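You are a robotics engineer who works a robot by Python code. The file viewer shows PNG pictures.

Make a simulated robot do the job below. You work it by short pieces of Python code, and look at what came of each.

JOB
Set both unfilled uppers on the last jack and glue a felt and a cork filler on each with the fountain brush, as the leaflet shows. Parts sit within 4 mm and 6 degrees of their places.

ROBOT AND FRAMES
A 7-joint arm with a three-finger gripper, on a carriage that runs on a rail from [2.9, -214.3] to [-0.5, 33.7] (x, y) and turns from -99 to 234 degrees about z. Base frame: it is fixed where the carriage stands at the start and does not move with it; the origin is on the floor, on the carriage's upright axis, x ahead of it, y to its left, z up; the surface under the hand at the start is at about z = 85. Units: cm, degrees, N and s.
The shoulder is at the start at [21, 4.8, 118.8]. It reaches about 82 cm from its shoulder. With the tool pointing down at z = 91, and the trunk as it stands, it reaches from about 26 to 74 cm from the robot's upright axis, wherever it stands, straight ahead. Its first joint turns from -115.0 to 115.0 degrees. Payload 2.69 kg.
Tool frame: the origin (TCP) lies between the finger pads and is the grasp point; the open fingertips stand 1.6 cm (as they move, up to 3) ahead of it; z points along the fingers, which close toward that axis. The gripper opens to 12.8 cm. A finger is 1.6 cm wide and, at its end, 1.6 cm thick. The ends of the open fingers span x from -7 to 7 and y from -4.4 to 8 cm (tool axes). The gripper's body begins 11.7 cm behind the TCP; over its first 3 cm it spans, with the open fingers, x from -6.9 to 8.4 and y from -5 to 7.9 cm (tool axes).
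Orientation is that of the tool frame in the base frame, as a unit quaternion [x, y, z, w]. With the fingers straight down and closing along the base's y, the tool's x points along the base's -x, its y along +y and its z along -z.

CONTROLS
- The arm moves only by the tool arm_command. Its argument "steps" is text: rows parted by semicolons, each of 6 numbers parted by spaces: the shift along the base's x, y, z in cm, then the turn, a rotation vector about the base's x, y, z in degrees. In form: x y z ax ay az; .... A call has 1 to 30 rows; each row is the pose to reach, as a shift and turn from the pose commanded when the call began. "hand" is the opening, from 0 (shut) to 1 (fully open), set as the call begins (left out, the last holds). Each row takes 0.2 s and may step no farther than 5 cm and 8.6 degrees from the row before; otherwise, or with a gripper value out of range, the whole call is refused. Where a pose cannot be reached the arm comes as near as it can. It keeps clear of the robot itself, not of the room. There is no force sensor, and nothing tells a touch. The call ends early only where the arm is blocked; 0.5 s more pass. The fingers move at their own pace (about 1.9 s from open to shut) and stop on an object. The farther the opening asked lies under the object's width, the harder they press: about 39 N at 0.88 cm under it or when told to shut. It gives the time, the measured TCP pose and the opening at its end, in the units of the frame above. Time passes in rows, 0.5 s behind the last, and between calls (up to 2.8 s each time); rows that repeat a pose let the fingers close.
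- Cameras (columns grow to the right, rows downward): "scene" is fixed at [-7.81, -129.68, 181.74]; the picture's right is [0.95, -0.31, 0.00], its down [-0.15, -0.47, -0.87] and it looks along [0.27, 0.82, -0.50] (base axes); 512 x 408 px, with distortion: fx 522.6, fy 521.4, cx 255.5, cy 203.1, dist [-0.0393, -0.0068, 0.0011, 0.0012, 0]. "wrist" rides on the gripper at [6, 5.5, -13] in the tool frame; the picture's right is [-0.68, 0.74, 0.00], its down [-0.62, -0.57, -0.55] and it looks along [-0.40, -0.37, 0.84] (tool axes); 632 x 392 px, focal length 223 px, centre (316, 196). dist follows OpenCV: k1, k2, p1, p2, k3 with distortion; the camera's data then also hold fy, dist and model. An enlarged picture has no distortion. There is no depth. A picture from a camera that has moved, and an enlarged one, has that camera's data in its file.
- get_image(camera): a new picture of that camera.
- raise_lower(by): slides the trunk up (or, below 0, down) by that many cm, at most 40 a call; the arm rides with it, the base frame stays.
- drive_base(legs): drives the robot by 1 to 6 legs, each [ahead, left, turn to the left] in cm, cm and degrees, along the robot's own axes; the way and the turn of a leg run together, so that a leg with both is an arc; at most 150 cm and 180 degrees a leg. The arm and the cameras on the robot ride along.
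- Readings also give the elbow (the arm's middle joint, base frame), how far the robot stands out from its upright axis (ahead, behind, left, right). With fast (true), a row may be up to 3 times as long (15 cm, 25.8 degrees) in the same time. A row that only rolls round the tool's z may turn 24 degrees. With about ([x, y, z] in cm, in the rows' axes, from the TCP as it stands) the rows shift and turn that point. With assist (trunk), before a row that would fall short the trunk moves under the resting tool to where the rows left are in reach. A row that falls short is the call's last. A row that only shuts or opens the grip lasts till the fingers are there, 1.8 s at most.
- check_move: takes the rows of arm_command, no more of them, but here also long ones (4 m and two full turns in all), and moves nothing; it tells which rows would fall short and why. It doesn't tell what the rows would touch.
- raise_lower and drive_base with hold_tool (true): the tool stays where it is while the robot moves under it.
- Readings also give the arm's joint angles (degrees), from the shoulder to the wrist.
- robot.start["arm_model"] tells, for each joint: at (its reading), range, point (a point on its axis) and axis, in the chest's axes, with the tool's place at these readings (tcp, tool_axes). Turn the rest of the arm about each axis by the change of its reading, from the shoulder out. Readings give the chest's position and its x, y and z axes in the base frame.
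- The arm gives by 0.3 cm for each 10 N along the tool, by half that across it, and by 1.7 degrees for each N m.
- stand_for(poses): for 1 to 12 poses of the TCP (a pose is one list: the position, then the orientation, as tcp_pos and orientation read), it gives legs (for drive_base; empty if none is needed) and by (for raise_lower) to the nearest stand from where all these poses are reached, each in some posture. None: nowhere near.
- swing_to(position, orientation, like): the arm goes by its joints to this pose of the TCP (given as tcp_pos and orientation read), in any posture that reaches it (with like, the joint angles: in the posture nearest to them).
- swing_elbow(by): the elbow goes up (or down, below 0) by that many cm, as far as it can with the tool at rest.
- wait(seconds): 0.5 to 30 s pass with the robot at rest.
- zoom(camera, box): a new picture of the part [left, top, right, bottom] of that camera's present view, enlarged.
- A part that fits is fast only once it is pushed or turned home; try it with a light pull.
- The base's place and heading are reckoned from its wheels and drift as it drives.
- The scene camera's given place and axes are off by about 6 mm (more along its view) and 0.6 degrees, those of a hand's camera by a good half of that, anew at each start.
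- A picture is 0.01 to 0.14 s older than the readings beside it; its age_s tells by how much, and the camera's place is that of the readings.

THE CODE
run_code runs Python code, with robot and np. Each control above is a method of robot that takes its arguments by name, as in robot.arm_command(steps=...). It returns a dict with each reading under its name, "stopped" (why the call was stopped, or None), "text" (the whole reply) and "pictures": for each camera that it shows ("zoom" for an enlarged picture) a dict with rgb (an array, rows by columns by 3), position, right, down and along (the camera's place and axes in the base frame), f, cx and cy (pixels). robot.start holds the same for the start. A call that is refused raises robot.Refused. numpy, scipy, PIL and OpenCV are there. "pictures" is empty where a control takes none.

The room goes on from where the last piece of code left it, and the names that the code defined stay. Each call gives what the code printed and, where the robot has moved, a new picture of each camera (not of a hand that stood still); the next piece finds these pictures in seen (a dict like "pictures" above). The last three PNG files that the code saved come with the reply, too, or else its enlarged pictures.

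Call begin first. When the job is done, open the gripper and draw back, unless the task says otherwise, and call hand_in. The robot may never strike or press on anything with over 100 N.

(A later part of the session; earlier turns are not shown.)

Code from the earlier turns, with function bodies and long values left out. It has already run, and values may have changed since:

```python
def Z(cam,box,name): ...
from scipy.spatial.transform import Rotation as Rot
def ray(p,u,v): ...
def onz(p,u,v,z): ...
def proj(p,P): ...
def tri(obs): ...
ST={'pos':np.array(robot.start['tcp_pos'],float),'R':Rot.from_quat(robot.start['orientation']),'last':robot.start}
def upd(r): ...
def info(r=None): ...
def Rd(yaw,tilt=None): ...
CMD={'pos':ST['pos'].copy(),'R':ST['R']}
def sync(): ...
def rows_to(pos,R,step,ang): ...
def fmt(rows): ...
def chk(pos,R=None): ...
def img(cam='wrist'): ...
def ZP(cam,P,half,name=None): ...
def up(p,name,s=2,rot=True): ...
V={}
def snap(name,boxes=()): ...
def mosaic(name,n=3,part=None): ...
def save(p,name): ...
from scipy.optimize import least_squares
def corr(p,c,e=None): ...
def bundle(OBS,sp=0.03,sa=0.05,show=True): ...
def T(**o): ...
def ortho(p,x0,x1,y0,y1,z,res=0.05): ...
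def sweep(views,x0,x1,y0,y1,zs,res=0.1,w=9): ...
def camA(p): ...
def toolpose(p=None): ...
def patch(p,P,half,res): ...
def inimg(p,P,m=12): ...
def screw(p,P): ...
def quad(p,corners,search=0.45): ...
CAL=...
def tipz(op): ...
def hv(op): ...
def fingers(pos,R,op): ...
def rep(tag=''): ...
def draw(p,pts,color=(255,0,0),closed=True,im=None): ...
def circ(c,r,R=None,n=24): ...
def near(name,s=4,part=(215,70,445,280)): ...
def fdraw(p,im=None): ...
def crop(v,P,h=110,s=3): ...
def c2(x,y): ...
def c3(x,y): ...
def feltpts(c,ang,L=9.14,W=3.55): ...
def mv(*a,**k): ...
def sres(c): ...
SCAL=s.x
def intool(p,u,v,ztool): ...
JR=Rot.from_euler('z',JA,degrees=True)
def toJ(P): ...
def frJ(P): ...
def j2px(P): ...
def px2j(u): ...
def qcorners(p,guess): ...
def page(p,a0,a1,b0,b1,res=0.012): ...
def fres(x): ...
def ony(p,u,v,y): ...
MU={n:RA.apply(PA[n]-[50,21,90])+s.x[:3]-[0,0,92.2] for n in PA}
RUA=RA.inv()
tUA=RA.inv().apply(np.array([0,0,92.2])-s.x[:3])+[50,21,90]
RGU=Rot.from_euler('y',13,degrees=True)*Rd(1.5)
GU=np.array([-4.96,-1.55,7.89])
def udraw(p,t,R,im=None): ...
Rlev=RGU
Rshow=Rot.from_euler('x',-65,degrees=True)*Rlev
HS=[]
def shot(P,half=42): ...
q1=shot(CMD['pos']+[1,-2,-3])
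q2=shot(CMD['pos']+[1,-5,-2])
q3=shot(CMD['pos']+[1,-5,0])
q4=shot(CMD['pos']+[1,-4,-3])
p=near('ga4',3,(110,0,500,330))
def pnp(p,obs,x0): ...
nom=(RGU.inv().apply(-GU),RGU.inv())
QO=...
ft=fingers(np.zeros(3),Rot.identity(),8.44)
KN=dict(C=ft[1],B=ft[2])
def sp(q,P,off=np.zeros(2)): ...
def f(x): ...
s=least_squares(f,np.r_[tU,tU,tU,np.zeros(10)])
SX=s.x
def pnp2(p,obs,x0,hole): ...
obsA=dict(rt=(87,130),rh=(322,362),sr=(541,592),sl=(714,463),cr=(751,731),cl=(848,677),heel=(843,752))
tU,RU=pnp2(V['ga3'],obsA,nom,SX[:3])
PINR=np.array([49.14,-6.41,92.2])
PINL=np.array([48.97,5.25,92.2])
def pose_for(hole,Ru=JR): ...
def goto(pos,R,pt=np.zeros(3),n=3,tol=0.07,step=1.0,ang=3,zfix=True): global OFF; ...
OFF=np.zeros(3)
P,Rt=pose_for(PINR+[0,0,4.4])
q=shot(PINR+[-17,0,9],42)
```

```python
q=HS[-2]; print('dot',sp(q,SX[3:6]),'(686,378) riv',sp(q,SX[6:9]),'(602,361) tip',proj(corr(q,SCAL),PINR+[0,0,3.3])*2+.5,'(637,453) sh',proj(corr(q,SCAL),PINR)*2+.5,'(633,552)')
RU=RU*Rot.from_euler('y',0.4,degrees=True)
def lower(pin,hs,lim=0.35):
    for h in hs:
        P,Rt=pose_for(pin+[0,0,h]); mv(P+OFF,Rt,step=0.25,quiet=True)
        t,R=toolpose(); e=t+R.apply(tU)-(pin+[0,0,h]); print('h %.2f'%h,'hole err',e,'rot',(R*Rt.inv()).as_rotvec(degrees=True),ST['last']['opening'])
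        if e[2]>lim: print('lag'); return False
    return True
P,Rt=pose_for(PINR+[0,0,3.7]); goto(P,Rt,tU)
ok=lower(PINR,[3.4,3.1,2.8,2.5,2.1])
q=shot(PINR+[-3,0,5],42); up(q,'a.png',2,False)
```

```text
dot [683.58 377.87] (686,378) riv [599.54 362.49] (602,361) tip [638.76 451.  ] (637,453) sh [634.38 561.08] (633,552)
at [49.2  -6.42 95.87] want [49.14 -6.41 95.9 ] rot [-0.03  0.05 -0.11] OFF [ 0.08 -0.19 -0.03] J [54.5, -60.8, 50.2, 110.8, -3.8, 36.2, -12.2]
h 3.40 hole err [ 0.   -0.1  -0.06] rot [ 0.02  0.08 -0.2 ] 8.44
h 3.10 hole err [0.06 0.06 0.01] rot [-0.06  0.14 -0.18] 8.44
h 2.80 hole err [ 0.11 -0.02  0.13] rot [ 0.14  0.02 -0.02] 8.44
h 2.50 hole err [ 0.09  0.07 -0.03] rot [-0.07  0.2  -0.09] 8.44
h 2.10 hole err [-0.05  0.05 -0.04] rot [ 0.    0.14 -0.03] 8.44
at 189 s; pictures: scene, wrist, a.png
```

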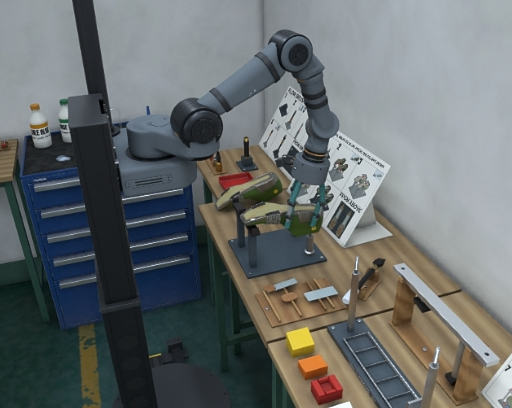

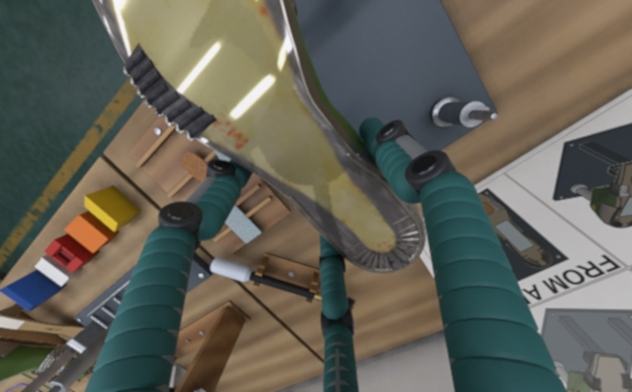

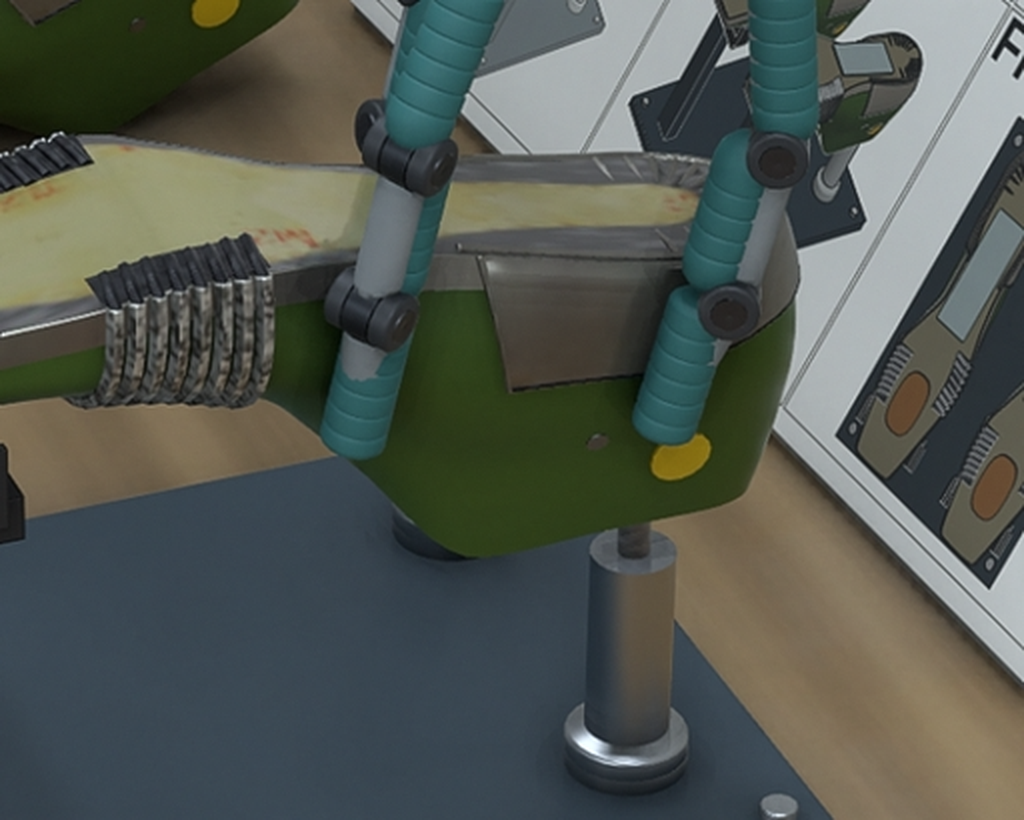

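```python
ok=lower(PINR,[1.6,1.2,0.8,0.5,0.3,0.1,-0.1,-0.3],lim=0.33)
q=shot(PINR+[-3,0,5],42); up(q,'a.png',2,False)
q=shot(PINR+[-17,0,9],42); up(q,'b.png',2,False)
```

```text
h 1.60 hole err [0.02 0.02 0.02] rot [-0.08  0.13 -0.18] 8.44
h 1.20 hole err [0.08 0.04 0.15] rot [-0.05 -0.08 -0.15] 8.44
h 0.80 hole err [-0.03  0.12 -0.09] rot [-0.05  0.08 -0.  ] 8.44
h 0.50 hole err [ 0.01 -0.02 -0.06] rot [ 0.1  -0.02  0.04] 8.44
h 0.30 hole err [-0.04  0.08 -0.  ] rot [0.04 0.3  0.  ] 8.44
h 0.10 hole err [-0.1   0.01  0.17] rot [ 0.01  0.53 -0.03] 8.44
h -0.10 hole err [-0.12  0.01  0.36] rot [ 0.    0.54 -0.03] 8.44
lag
at 193 s; pictures: scene, wrist, a.png, b.png
```

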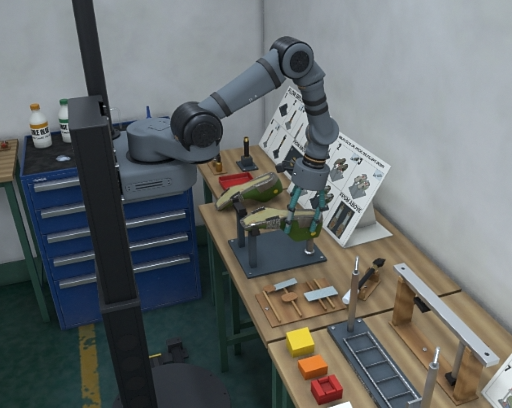

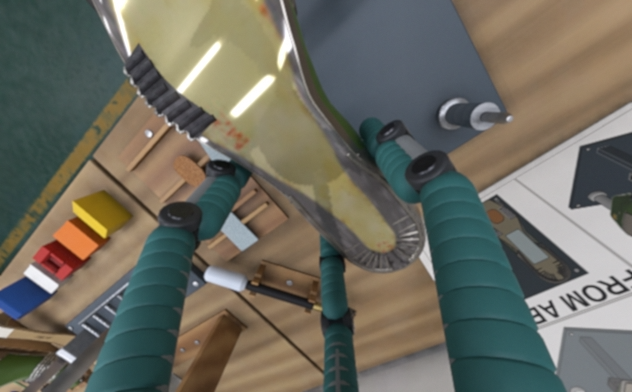

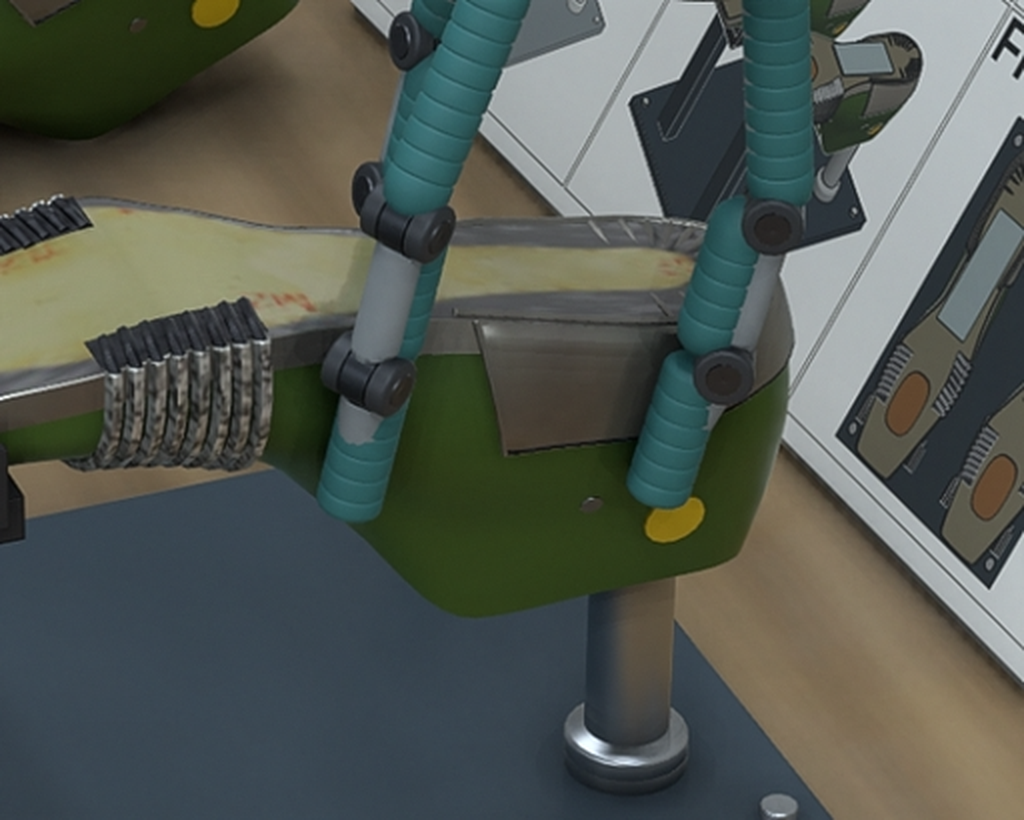

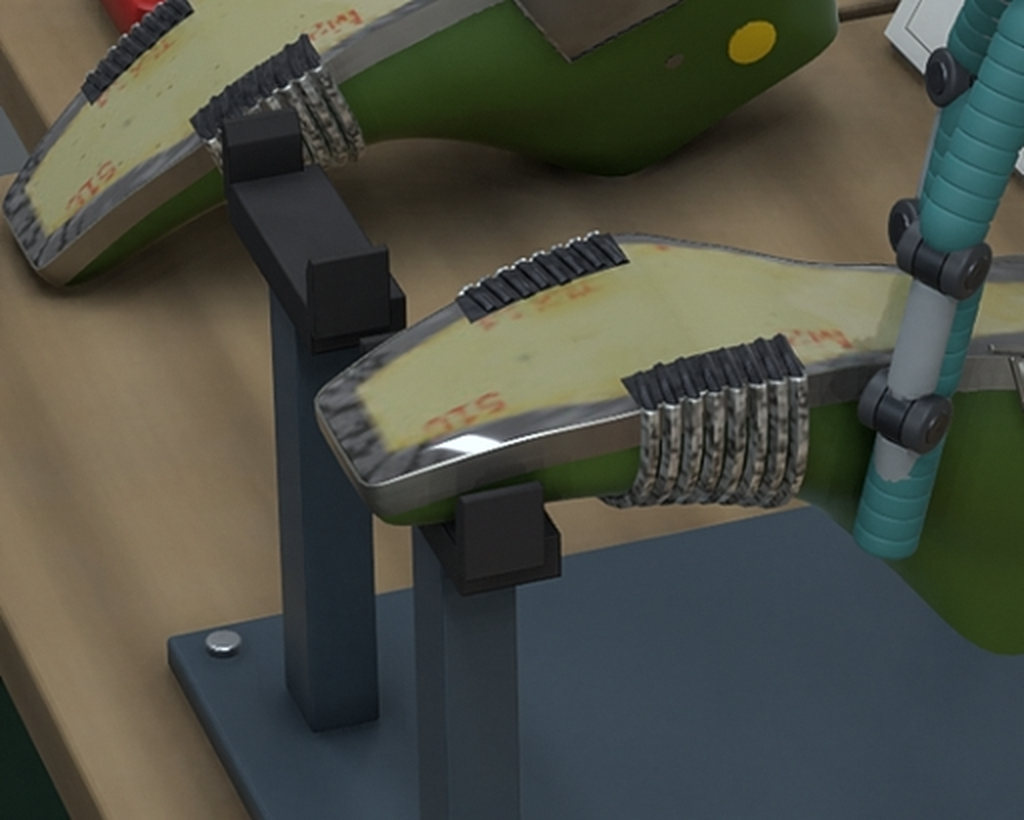

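```python
P,Rt=pose_for(PINR+[0,0,0.18]); mv(P+OFF,Rt,quiet=True)
r=mv(hand=hv(8.9),hold=2,quiet=True); r=mv(hand=hv(10.8),hold=2,quiet=True); rep()
p=near('ga5',3,(110,0,500,330)); save(p,'a.png')
r=mv(CMD['pos']-Rt.apply([0,0,7]),step=1.0); r=mv([44,-6,114],Rd(0),hand=1.0,step=2,hold=2)
p=mosaic('pa',3,(100,0,520,300)); save(p,'b.png')
r=mv([42,20,114],Rd(42)); r=mv([41,31,106],Rd(42),hold=2); p=mosaic('b1',4,(200,0,440,260))
r=mv([41,33,106],Rd(-48),hold=2,ang=8); p=mosaic('b3',4,(150,0,480,190))
r=mv([43,32,107],Rd(-138),hold=2,ang=8); p=mosaic('b4',4,(200,0,440,260)); 
save(np.hstack([V['b1']['rgb'],p['rgb']]),'c.png')
```

```text
cmd [ 44.21  -8.28 100.19] is [ 44.07  -8.03 100.19] err [-0.14  0.25 -0.  ] rot [-0.13 -0.02 -0.02] open 10.8
pos [ 45.72  -8.24 107.3 ] err [0.03 0.23 0.27] ang 0.23 open 10.8 J [52.1, -57.5, 43.6, 109.7, -7.7, 45.0, -13.9] t 197.5
pos [ 43.86  -5.8  114.05] err [-0.14  0.2   0.05] ang 0.16 open 12.81 J [55.2, -69.0, 23.9, 125.0, -9.4, 36.1, 4.5] t 199.2
pos [ 41.95  20.05 114.  ] err [-0.05  0.05  0.  ] ang 0.44 open 12.81 J [31.1, -82.7, 33.7, 108.0, -11.9, 44.5, -1.6] t 201.6
pos [ 40.95  30.96 106.08] err [-0.05 -0.04  0.08] ang 0.30 open 12.81 J [17.4, -78.4, 51.5, 93.6, -10.7, 40.4, 8.9] t 203.5
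pos [ 40.87  33.21 105.93] err [-0.13  0.21 -0.07] ang 0.45 open 12.81 J [14.5, -76.5, 52.2, 89.1, -11.9, 45.6, 98.4] t 206.3
pos [ 42.86  32.1  106.95] err [-0.14  0.1  -0.05] ang 0.30 open 12.81 J [49.8, -108.5, 71.5, 37.7, -23.9, 83.7, 172.7] t 209.9
at 210 s; pictures: scene, wrist, a.png, b.png, c.png
```

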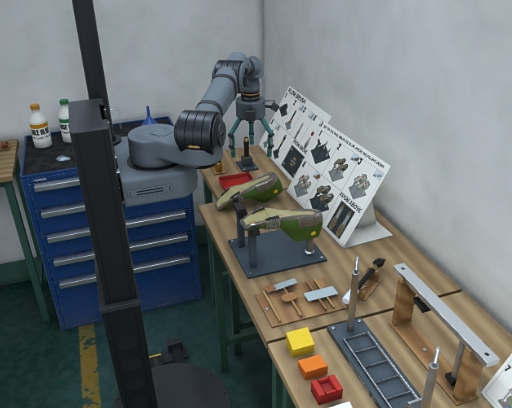

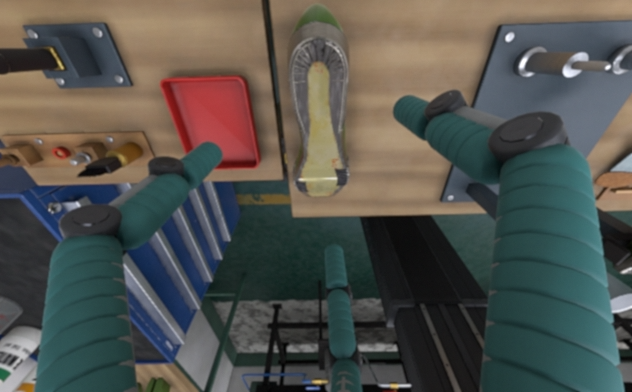

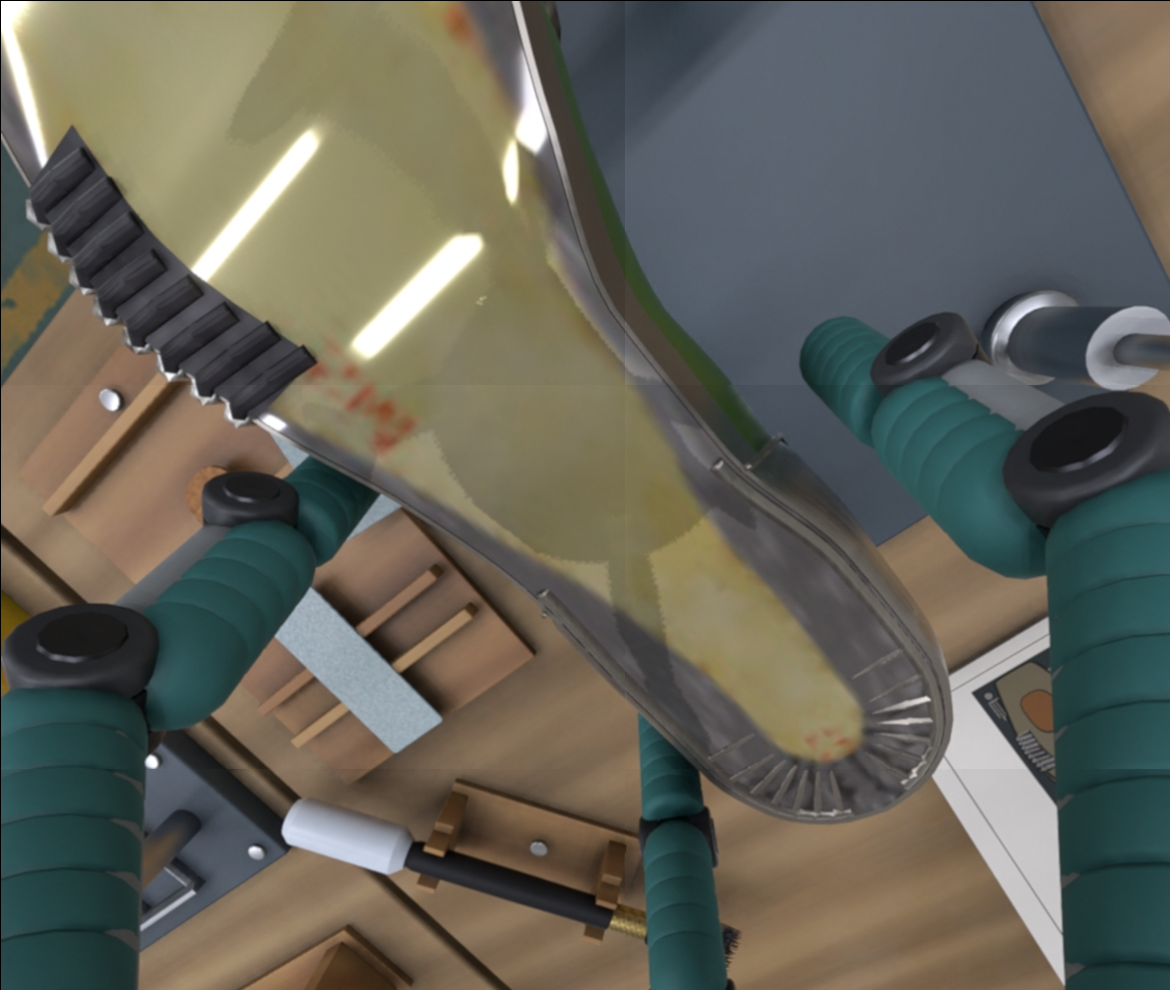

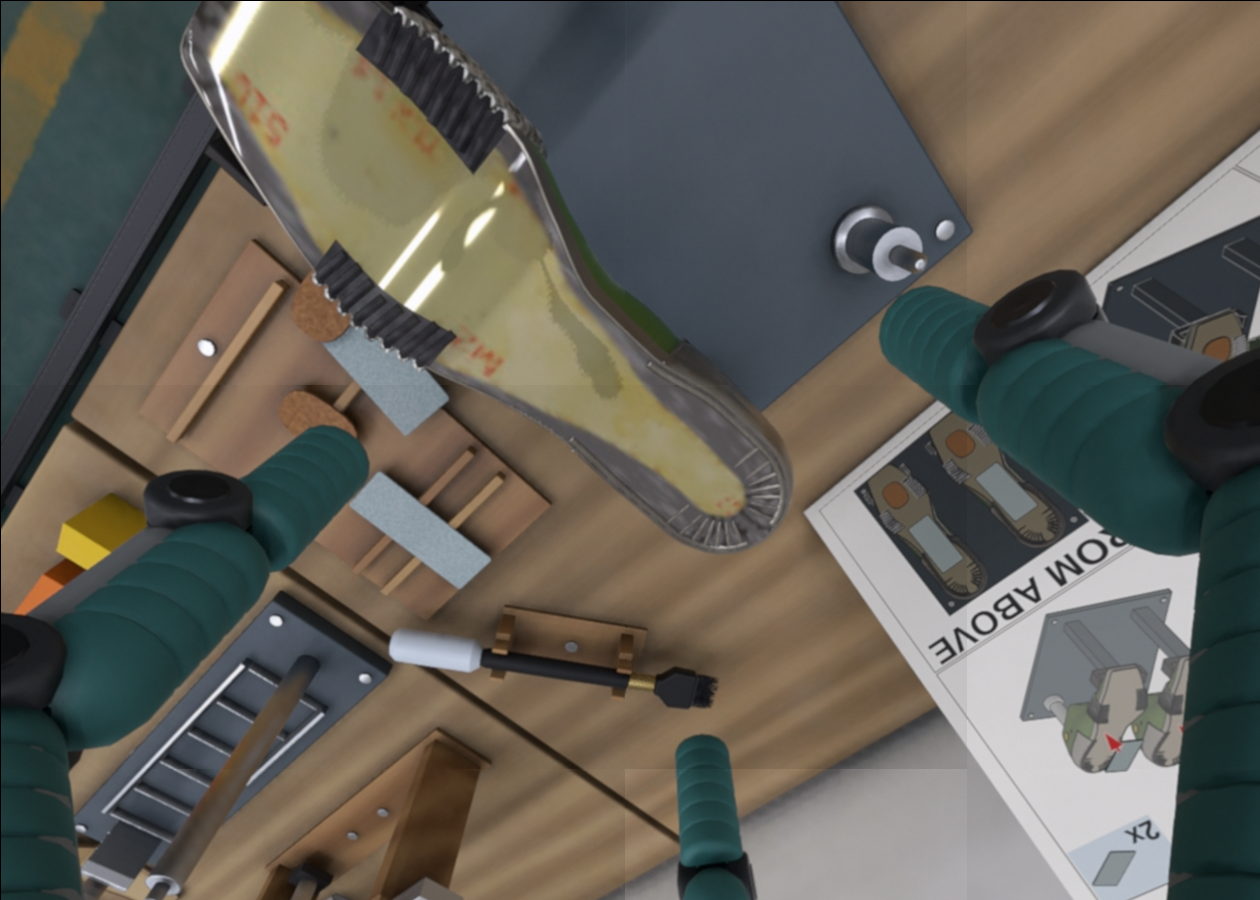

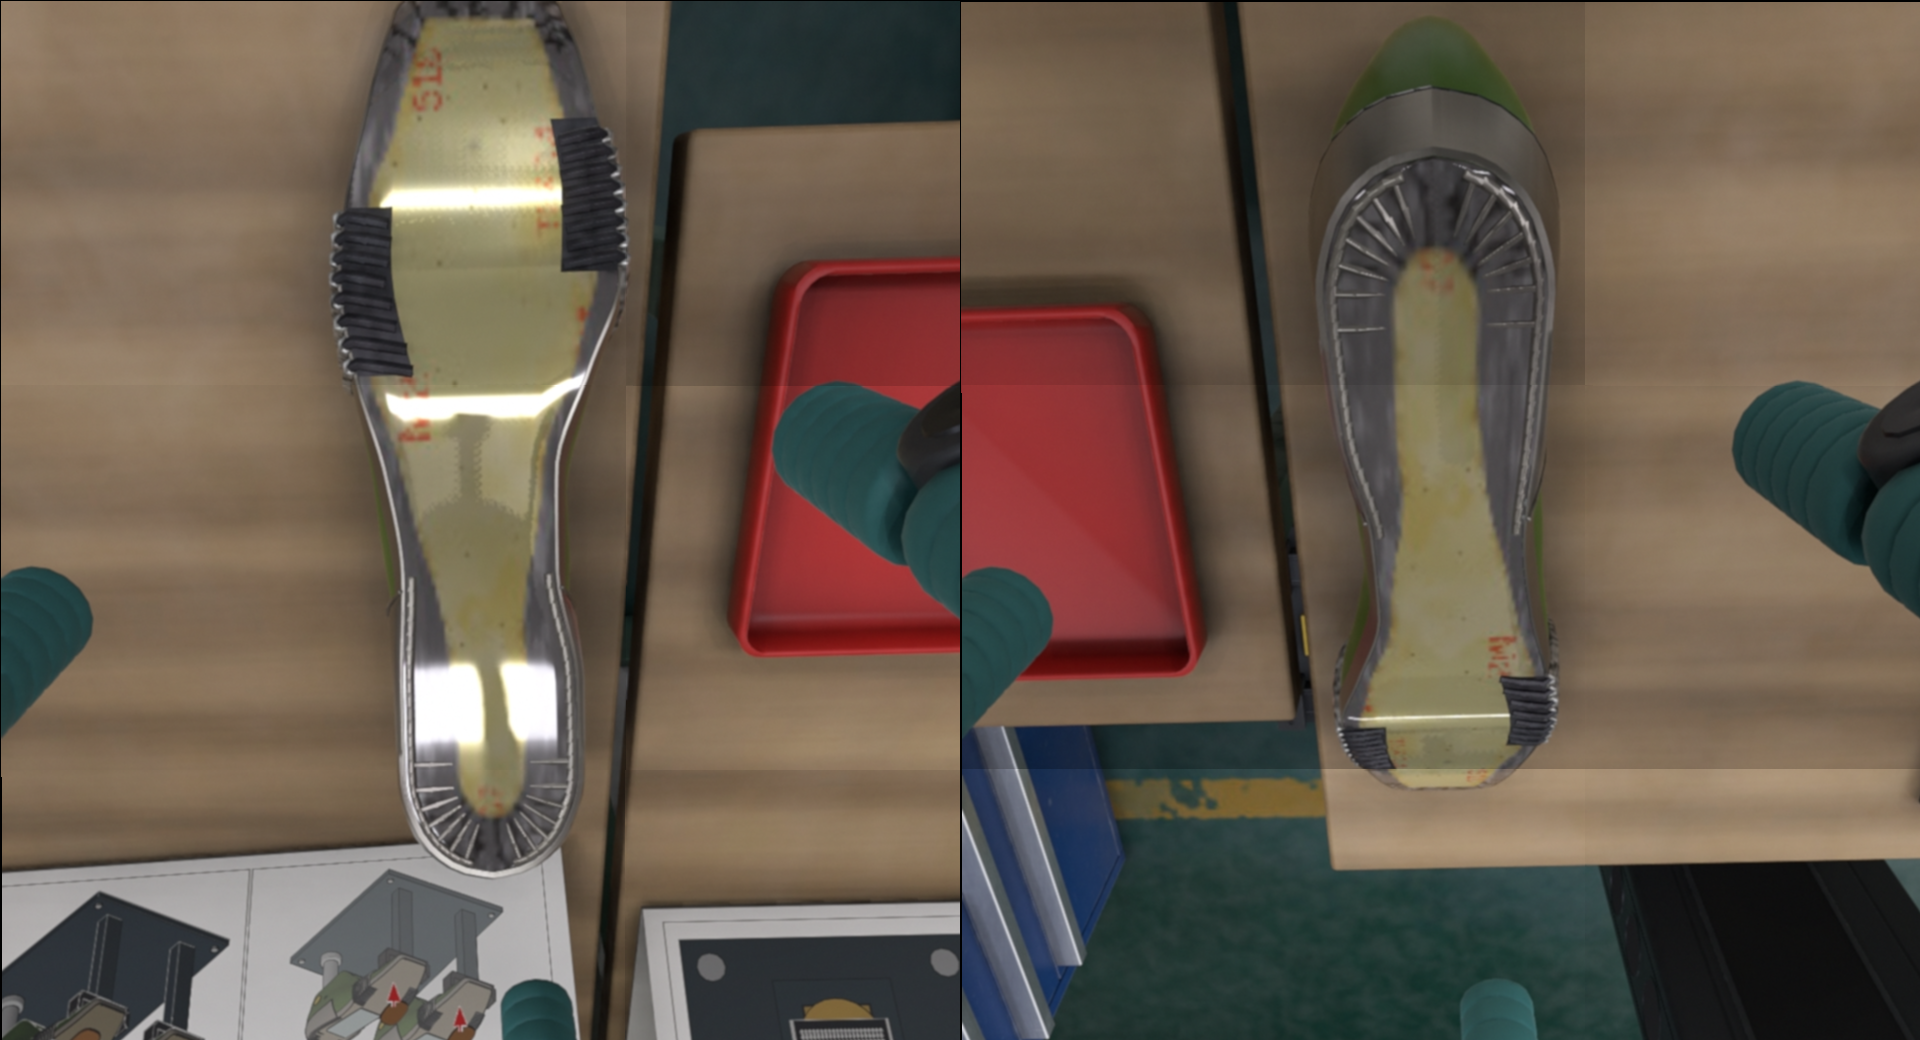

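```python
FB=dict(b1=dict(rh=(413,376),rt=(391,208),lh=(561,271),lt=(551,119),sr=(411,578),sl=(549,575),cr=(453,764),cl=(530,761),heel=(491,817)),
b4=dict(rh=(540,676),rt=(548,745),lh=(427,729),lt=(434,768),sr=(557,533),sl=(420,537),cr=(528,324),cl=(424,329),heel=(475,247)),
u1=dict(rh=(552,272),rt=(483,277),lh=(493,176),lt=(435,173),sr=(657,283),sl=(656,181),heel=(825,222)),
u2=dict(rh=(735,416),rt=(797,396),lh=(768,477),lt=(815,464),sr=(640,421),heel=(504,473)),j3=dict(dot=(66,191)),j4=dict(dot=(538,669)))
def fitU(F,t0,R0_):
    def f(x):
        R=Rot.from_rotvec(x[3:],degrees=True)*R0_
        return np.concatenate([(proj(corr(V[v],CAL),t0+x[:3]+R.apply(MU[n]))-uv)/2 for v,o in F.items() for n,uv in o.items()])
    s=least_squares(f,np.zeros(6),loss='soft_l1'); print('rms px',2*np.sqrt(np.mean(s.fun**2)),'sd',np.sqrt(np.diag(np.linalg.inv(s.jac.T@s.jac))))
    return t0+s.x[:3],Rot.from_rotvec(s.x[3:],degrees=True)*R0_
tUB,RUB=fitU(FB,tUA+[0,10.5,0],RUA); print(tUB,RUB.as_rotvec(degrees=True),tUA,RUA.as_rotvec(degrees=True))
print(ST['last']['text'])
r=mv([43,31,112],Rd(-100),ang=8); r=mv([43,29,113],Rd(0),ang=8); print(r['text'])
```

```text
rms px 1.7160468936332194 sd [0.03 0.12 0.07 0.78 0.29 0.24]
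[52.13 32.2  87.22] [  1.77 -26.11   0.74] [52.27 21.56 87.14] [  0.71 -26.02   0.78]
time_s: 209.9
tcp_pos: [42.86, 32.1, 106.95]
orientation: [0.934, 0.357, 0.001, -0.002]
opening: 12.81
joint angles: [49.8, -108.5, 71.5, 37.7, -23.9, 83.7, 172.7]
elbow: [31.07, 12.31, 139.31]
joints allow a turn about the tool's z of: [0.0, -350.0]
trunk travel left (down, up): [-96.8, 2.2]
robot x, y, heading: [0.02, -0.18, 0.0]
stands out: [53.4, 21.9, 54.9, 235.4]
chest position: [0.08, -0.04, 133.51]
chest axes: [[1.0, 0.0, 0.0], [0.0, 1.0, -0.0002], [0.0, 0.0002, 1.0]]
pos [ 42.83  30.99 112.03] err [-0.17 -0.01  0.03] ang 0.26 open 12.81 J [47.9, -106.2, 61.7, 46.6, -24.5, 85.0, 133.6] t 211.4
pos [ 42.91  29.12 112.92] err [-0.09  0.12 -0.08] ang 0.16 open 12.81 J [43.4, -100.9, 52.4, 64.3, -20.9, 74.3, 36.7] t 214.4
time_s: 214.4
tcp_pos: [42.91, 29.12, 112.92]
orientation: [0.0, 1.0, 0.001, 0.001]
opening: 12.81
joint angles: [43.4, -100.9, 52.4, 64.3, -20.9, 74.3, 36.7]
elbow: [30.86, 10.04, 148.37]
joints allow a turn about the tool's z of: [140.0, -210.0]
trunk travel left (down, up): [-95.2, 3.8]
robot x, y, heading: [0.02, -0.18, 0.0]
stands out: [50.9, 21.8, 54.9, 235.4]
chest position: [0.03, 0.06, 133.5]
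chest axes: [[1.0, 0.0, 0.0001], [0.0, 1.0, 0.0], [-0.0001, 0.0, 1.0]]
at 214 s; pictures: scene, wrist
```

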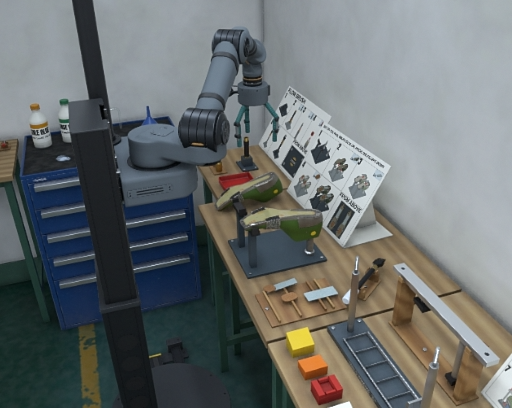

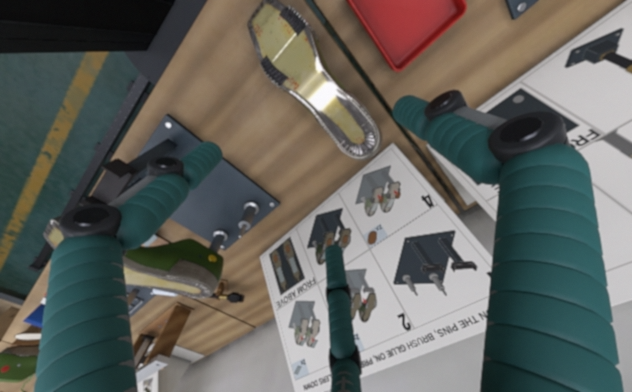

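```python
Rg=RUA*RGU; G=tUB+RUB.apply(GU); print(G); upv=-Rg.apply([0,0,1])
r=mv(G+upv*14,Rg,hand=hv(11.8),ang=6)
chk(G)
r=mv(G+upv*6,hold=1,step=2); rep()
p=near('gb0',3,(130,40,520,330)); save(udraw(p,tUB,RUB,fdraw(p)),'a.png')
```

```text
[44.23 30.37 92.07]
pos [ 41.06  30.36 105.74] err [-0.02  0.17  0.03] ang 0.08 open 11.82 J [55.4, -120.8, 59.4, 67.5, -30.6, 56.1, 58.1] t 215.6
every row is in reach
pos [42.72 30.34 98.09] err [-0.16  0.05  0.17] ang 0.15 open 11.82 J [53.1, -116.8, 70.6, 63.1, -29.9, 47.9, 61.5] t 216.8
 cmd [42.88 30.29 97.92] is [42.81 30.46 97.99] err [-0.07  0.17  0.07] rot [-0.01 -0.03 -0.11] open 11.82
at 217 s; pictures: scene, wrist, a.png
```

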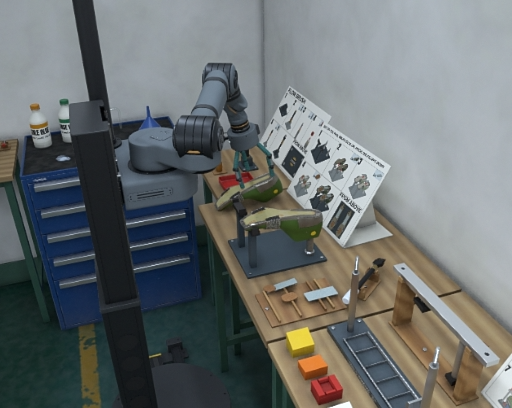

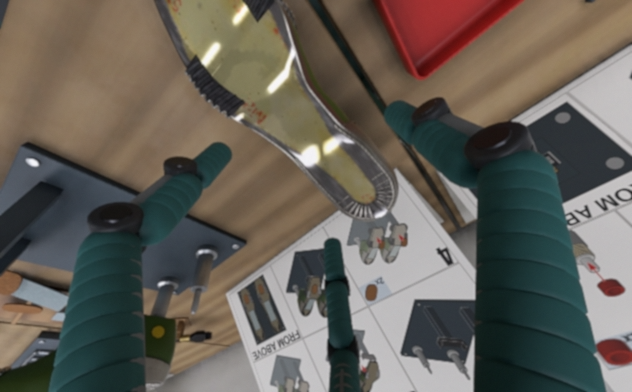

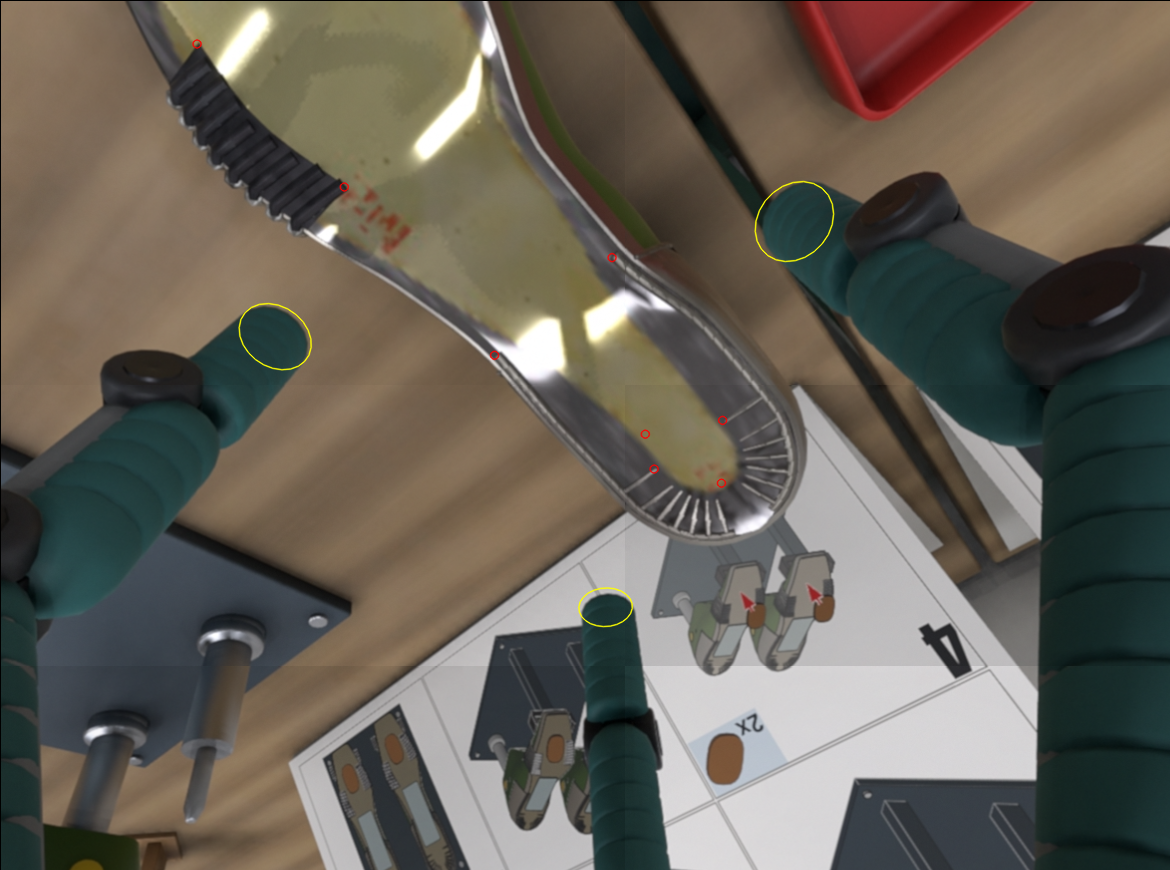

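```python
r=mv(G+upv*3+[0,-0.1,0],step=1,quiet=True); rep()
r=mv(G+[0,-0.1,0],step=1,hold=1); rep()
r=mv(hand=hv(9.8),hold=2,quiet=True)
r=mv(hand=hv(7.8),hold=3,quiet=True); rep()
r=mv(hand=hv(7.45),hold=1,quiet=True)
r=mv(G+[0,0,3],step=0.7,hold=1,quiet=True); rep()
p=near('gb3',3,(110,0,500,330)); 
im=udraw(p,p['t']+p['Rt'].apply(tU),p['Rt']*RU); save(im,'a.png')
ZP('scene',G+[0,0,2],50,'b.png');
```

```text
cmd [43.56 30.23 95.  ] is [43.45 30.47 95.  ] err [-0.11  0.24  0.  ] rot [ 0.13 -0.06 -0.02] open 11.82
pos [44.25 30.45 92.19] err [0.02 0.18 0.12] ang 0.08 open 11.82 J [49.0, -111.7, 79.7, 57.9, -30.0, 43.3, 63.7] t 219.4
 cmd [44.23 30.27 92.07] is [44.33 30.39 92.11] err [0.09 0.13 0.04] rot [ 0.02 -0.01 -0.03] open 11.82
 cmd [44.23 30.27 92.07] is [44.19 30.53 92.13] err [-0.05  0.26  0.06] rot [ 0.17 -0.07 -0.27] open 8.46
 cmd [44.23 30.37 95.07] is [44.18 30.5  95.1 ] err [-0.05  0.13  0.03] rot [-0.14 -0.09 -0.22] open 8.46
at 224 s; pictures: scene, wrist, a.png, b.png
```

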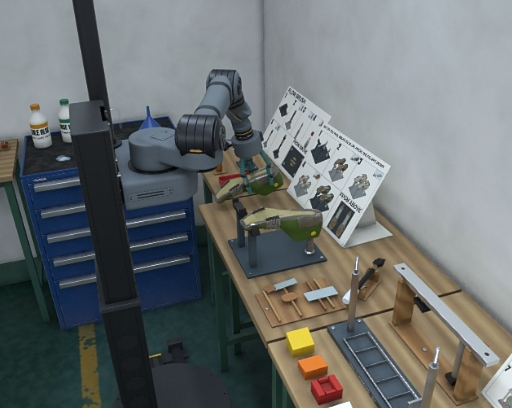

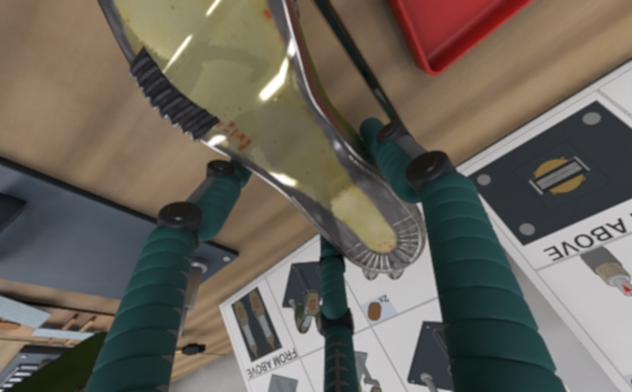

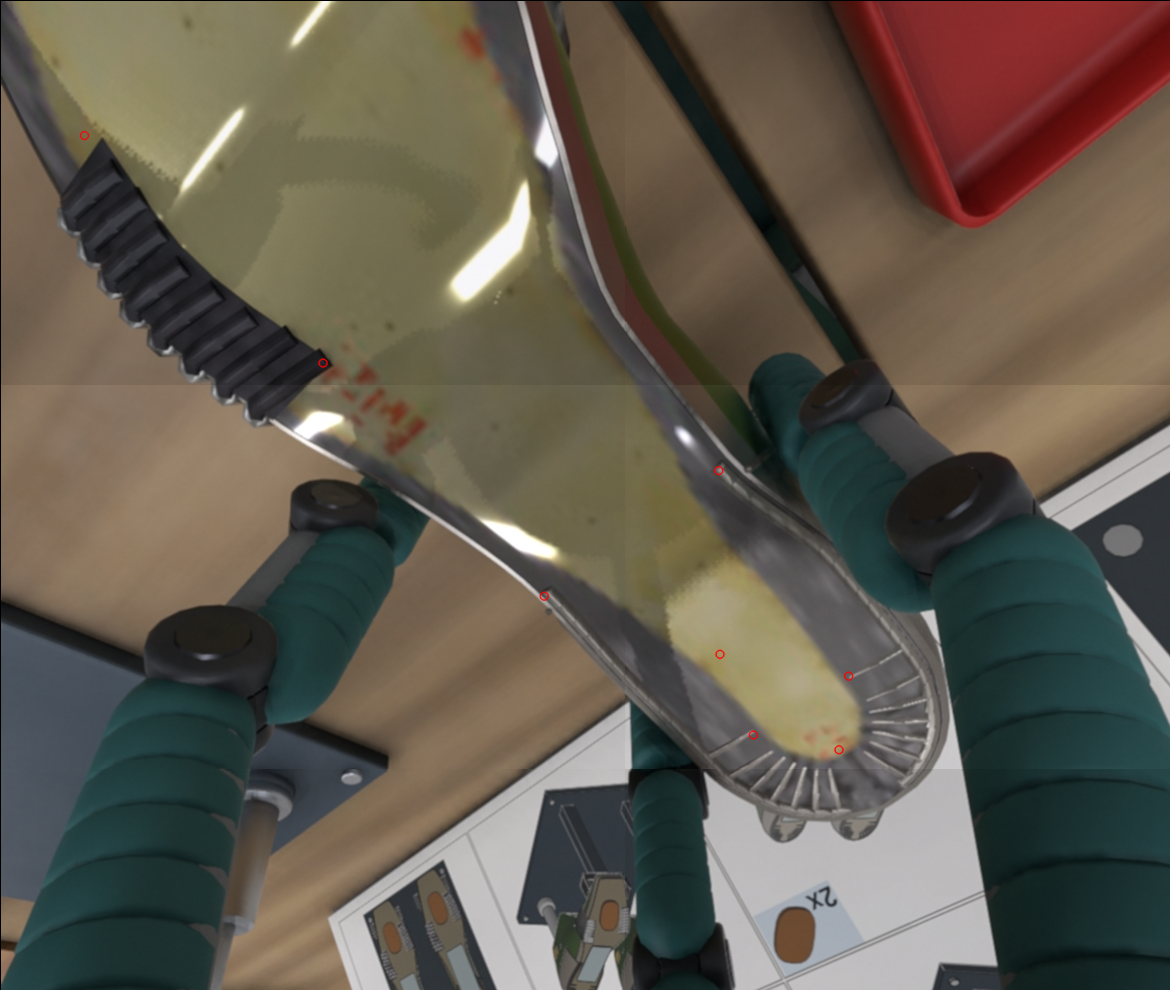

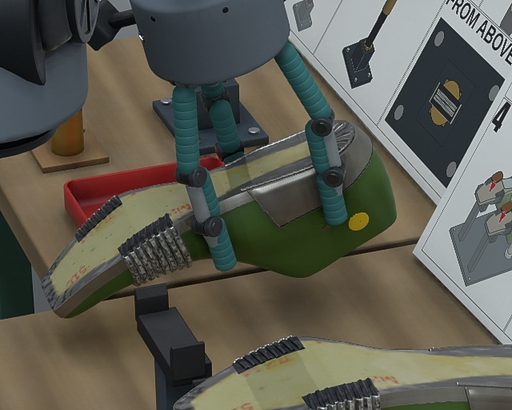

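```python
tU1,RU1=tU.copy(),RU
obsB=dict(rt=(102,139),rh=(333,366),sr=(546,593),sl=(718,466),cr=(753,732),cl=(850,677),heel=(845,753))
ta,Ra=pnp(V['ga3'],obsA,nom); tb,Rb=pnp(V['gb3'],obsB,nom); print('diff',tb-ta,(Ra.inv()*Rb).as_rotvec(degrees=True))
r=mv([45,30,106],step=2); r=mv([49,26,116],Rlev,step=2,ang=4); r=mv([50,-8,119],Rlev,step=2.5)
r=mv([50,-14,122],Rshow,ang=4,hold=2); q2b=shot(CMD['pos']+[1,-5,-2]); up(q2b,'a.png',2,False)
r=mv([50,-16,124],Rot.from_euler('x',-90,degrees=True)*Rlev,ang=4,hold=2); q3b=shot(CMD['pos']+[1,-5,0]); up(q3b,'b.png',2,False)
r=mv([50,-13,121],Rot.from_euler('x',-45,degrees=True)*Rlev,ang=4,hold=2); q4b=shot(CMD['pos']+[1,-4,-3]); up(q4b,'c.png',2,False)
r=mv([48,0,118],Rlev,ang=4,hold=1)
```

```text
pnp res [-0.01  0.87 -0.66 -1.76  0.14 -0.24  0.63  1.51  0.45  0.76  0.16 -0.8  -1.03 -0.74] sd [0.04 0.23 0.07 1.45 0.37 0.24]
pnp res [ 0.15  0.73 -0.93 -1.62  0.31 -0.04  0.57  1.37  0.69  0.57  0.   -0.55 -1.11 -0.9 ] sd [0.04 0.23 0.07 1.47 0.38 0.25]
diff [-0.16 -0.08  0.09] [-0.44 -0.2   0.04]
pos [ 44.95  30.3  106.01] err [-0.05  0.3   0.01] ang 0.48 open 8.46 J [49.3, -111.1, 59.4, 66.5, -30.3, 56.6, 54.3] t 226.0
pos [ 48.9   26.2  115.96] err [-0.1   0.2  -0.04] ang 0.34 open 8.46 J [24.6, -67.9, 51.6, 57.3, -20.9, 96.9, 10.1] t 227.9
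pos [ 50.05  -7.82 119.02] err [0.05 0.18 0.02] ang 0.23 open 8.46 J [60.5, -68.4, 37.7, 77.5, -26.1, 92.8, -21.9] t 231.3
pos [ 50.01 -13.71 121.93] err [ 0.01  0.29 -0.07] ang 0.16 open 8.46 J [37.1, -65.5, 49.7, 86.1, -83.9, 121.0, 10.0] t 235.1
pos [ 49.93 -15.92 123.95] err [-0.07  0.08 -0.05] ang 0.41 open 8.46 J [28.0, -55.3, 60.6, 90.9, -105.5, 137.8, 13.6] t 237.1
pos [ 49.99 -12.84 121.05] err [-0.01  0.16  0.05] ang 0.31 open 8.46 J [44.1, -68.3, 41.3, 84.4, -67.5, 108.7, 4.2] t 239.9
pos [ 48.05   0.11 118.03] err [0.05 0.11 0.03] ang 0.21 open 8.46 J [56.7, -75.3, 35.7, 82.0, -22.2, 89.0, -10.5] t 242.7
at 243 s; pictures: scene, wrist, a.png, b.png, c.png
```

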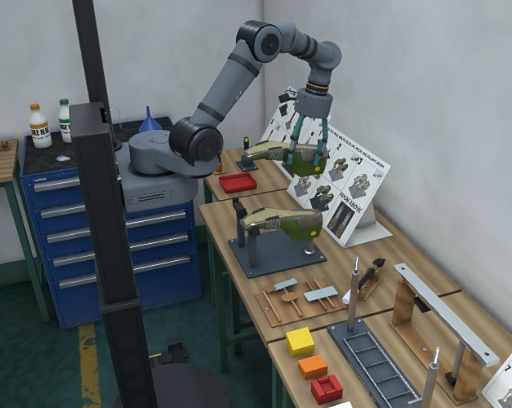

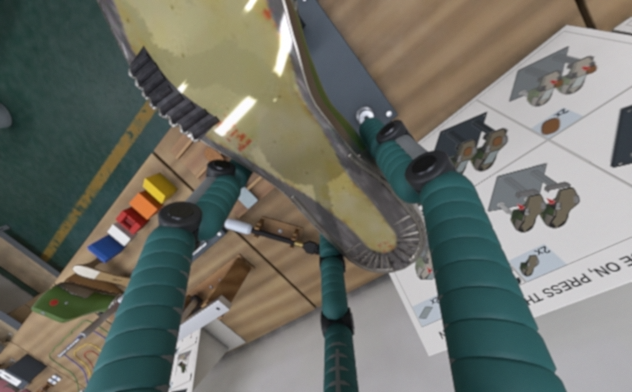

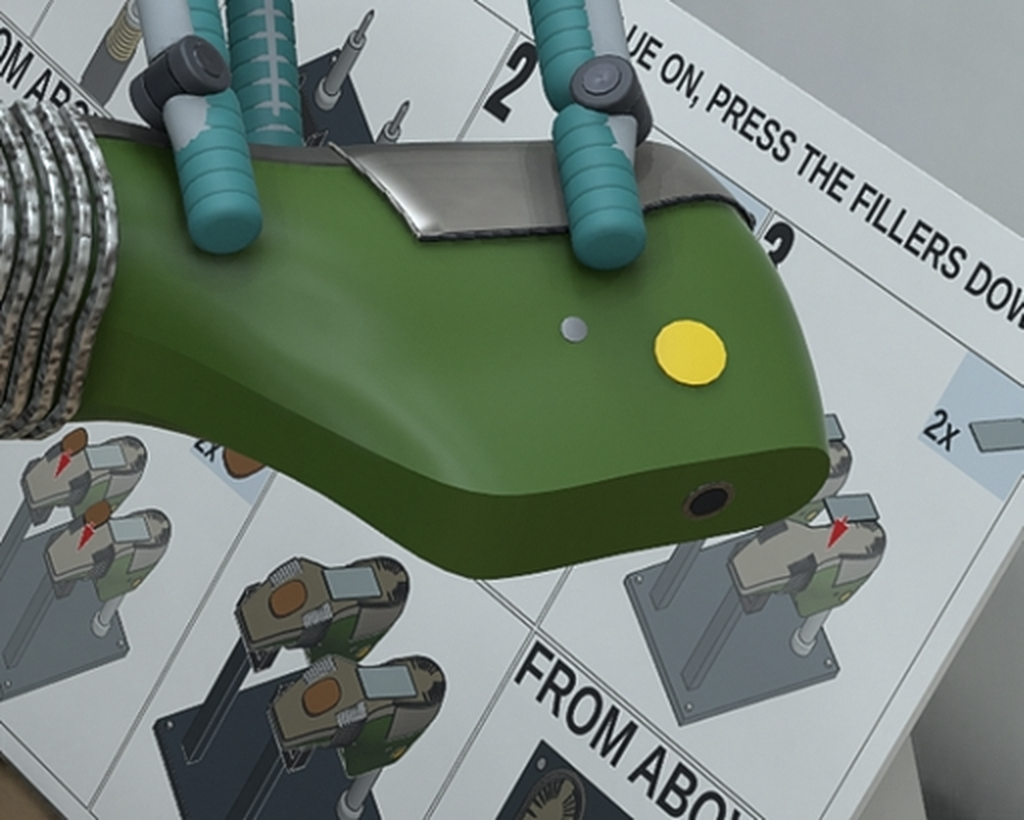

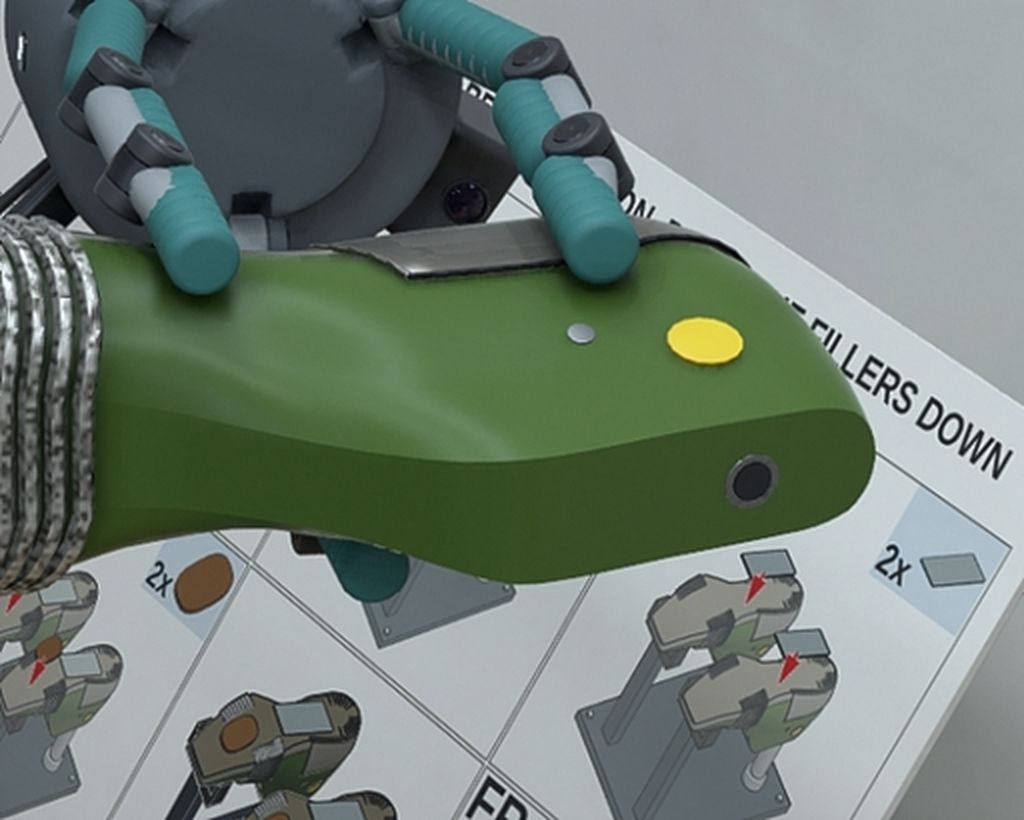

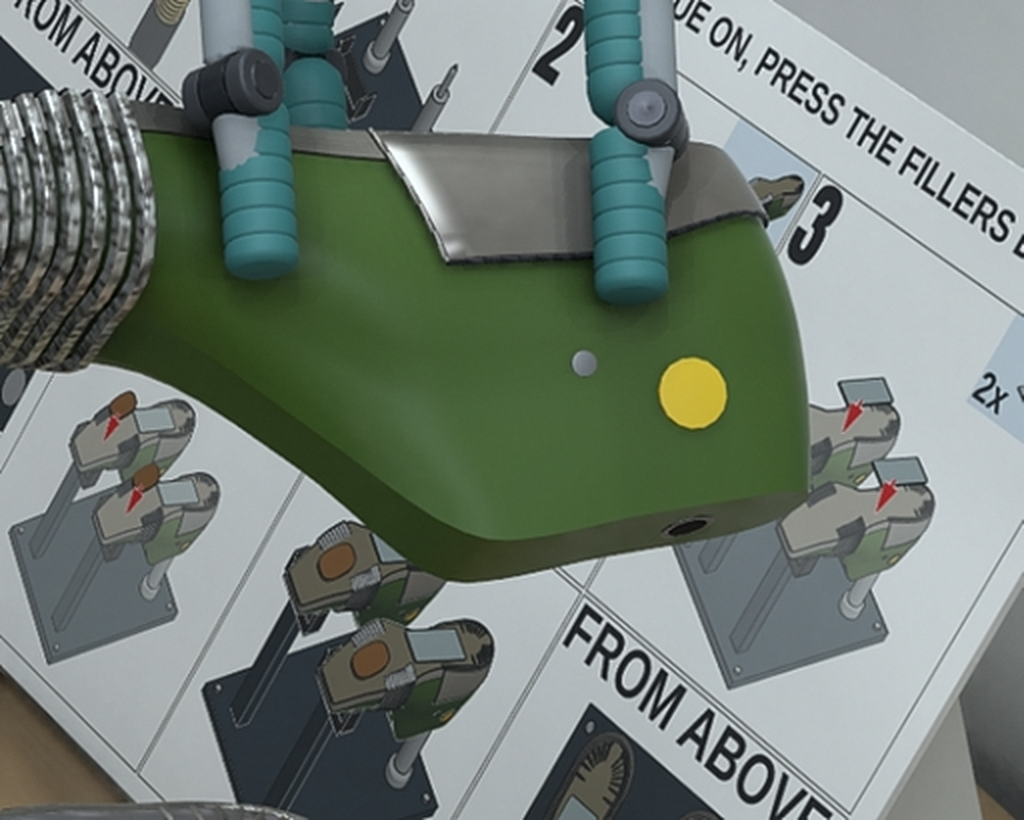

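```python
tU=tU1+[-0.16,-0.03,0.09]; RU=RU1*Rot.from_euler('y',-0.45,degrees=True)
P,Rt=pose_for(PINL+[0,0,14]); r=mv(P,Rt,step=1.5,ang=3)
P,Rt=pose_for(PINL+[0,0,8]); r=mv(P+OFF,Rt,step=1.5,ang=3); chk(pose_for(PINL)[0],Rt)
P,Rt=pose_for(PINL+[0,0,3.9]); goto(P,Rt,tU)
ok=lower(PINL,[3.6,3.3,3.0,2.7,2.4,2.0])
q=shot(PINL+[-9,0,8],62); up(q,'a.png',2,False)
```

```text
pos [ 44.01   3.58 114.09] err [ 0.12 -0.01 -0.12] ang 0.23 open 8.46 J [62.4, -87.1, 36.1, 91.4, -13.5, 74.7, -4.2] t 244.1
pos [ 44.02   3.59 108.08] err [ 0.06  0.2  -0.1 ] ang 0.29 open 8.46 J [64.4, -88.9, 43.5, 93.3, -9.2, 63.5, -2.1] t 245.5
every row is in reach
at [49.04  5.24 96.11] want [48.97  5.25 96.1 ] rot [ 0.04 -0.06 -0.1 ] OFF [ 0.08 -0.19 -0.03] J [64.9, -89.4, 49.3, 93.2, -6.4, 56.7, -1.1]
h 3.60 hole err [ 0.12 -0.01 -0.14] rot [-0.09 -0.17 -0.19] 8.46
h 3.30 hole err [0.15 0.11 0.01] rot [-0.09 -0.2  -0.17] 8.46
h 3.00 hole err [ 0.12 -0.11  0.08] rot [-0.08 -0.18 -0.1 ] 8.46
h 2.70 hole err [ 0.01 -0.05 -0.01] rot [-0.04 -0.16 -0.25] 8.46
h 2.40 hole err [0.12 0.04 0.01] rot [-0.15  0.01 -0.13] 8.46
h 2.00 hole err [ 0.02  0.05 -0.02] rot [-0.05 -0.02 -0.13] 8.46
at 251 s; pictures: scene, wrist, a.png
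```

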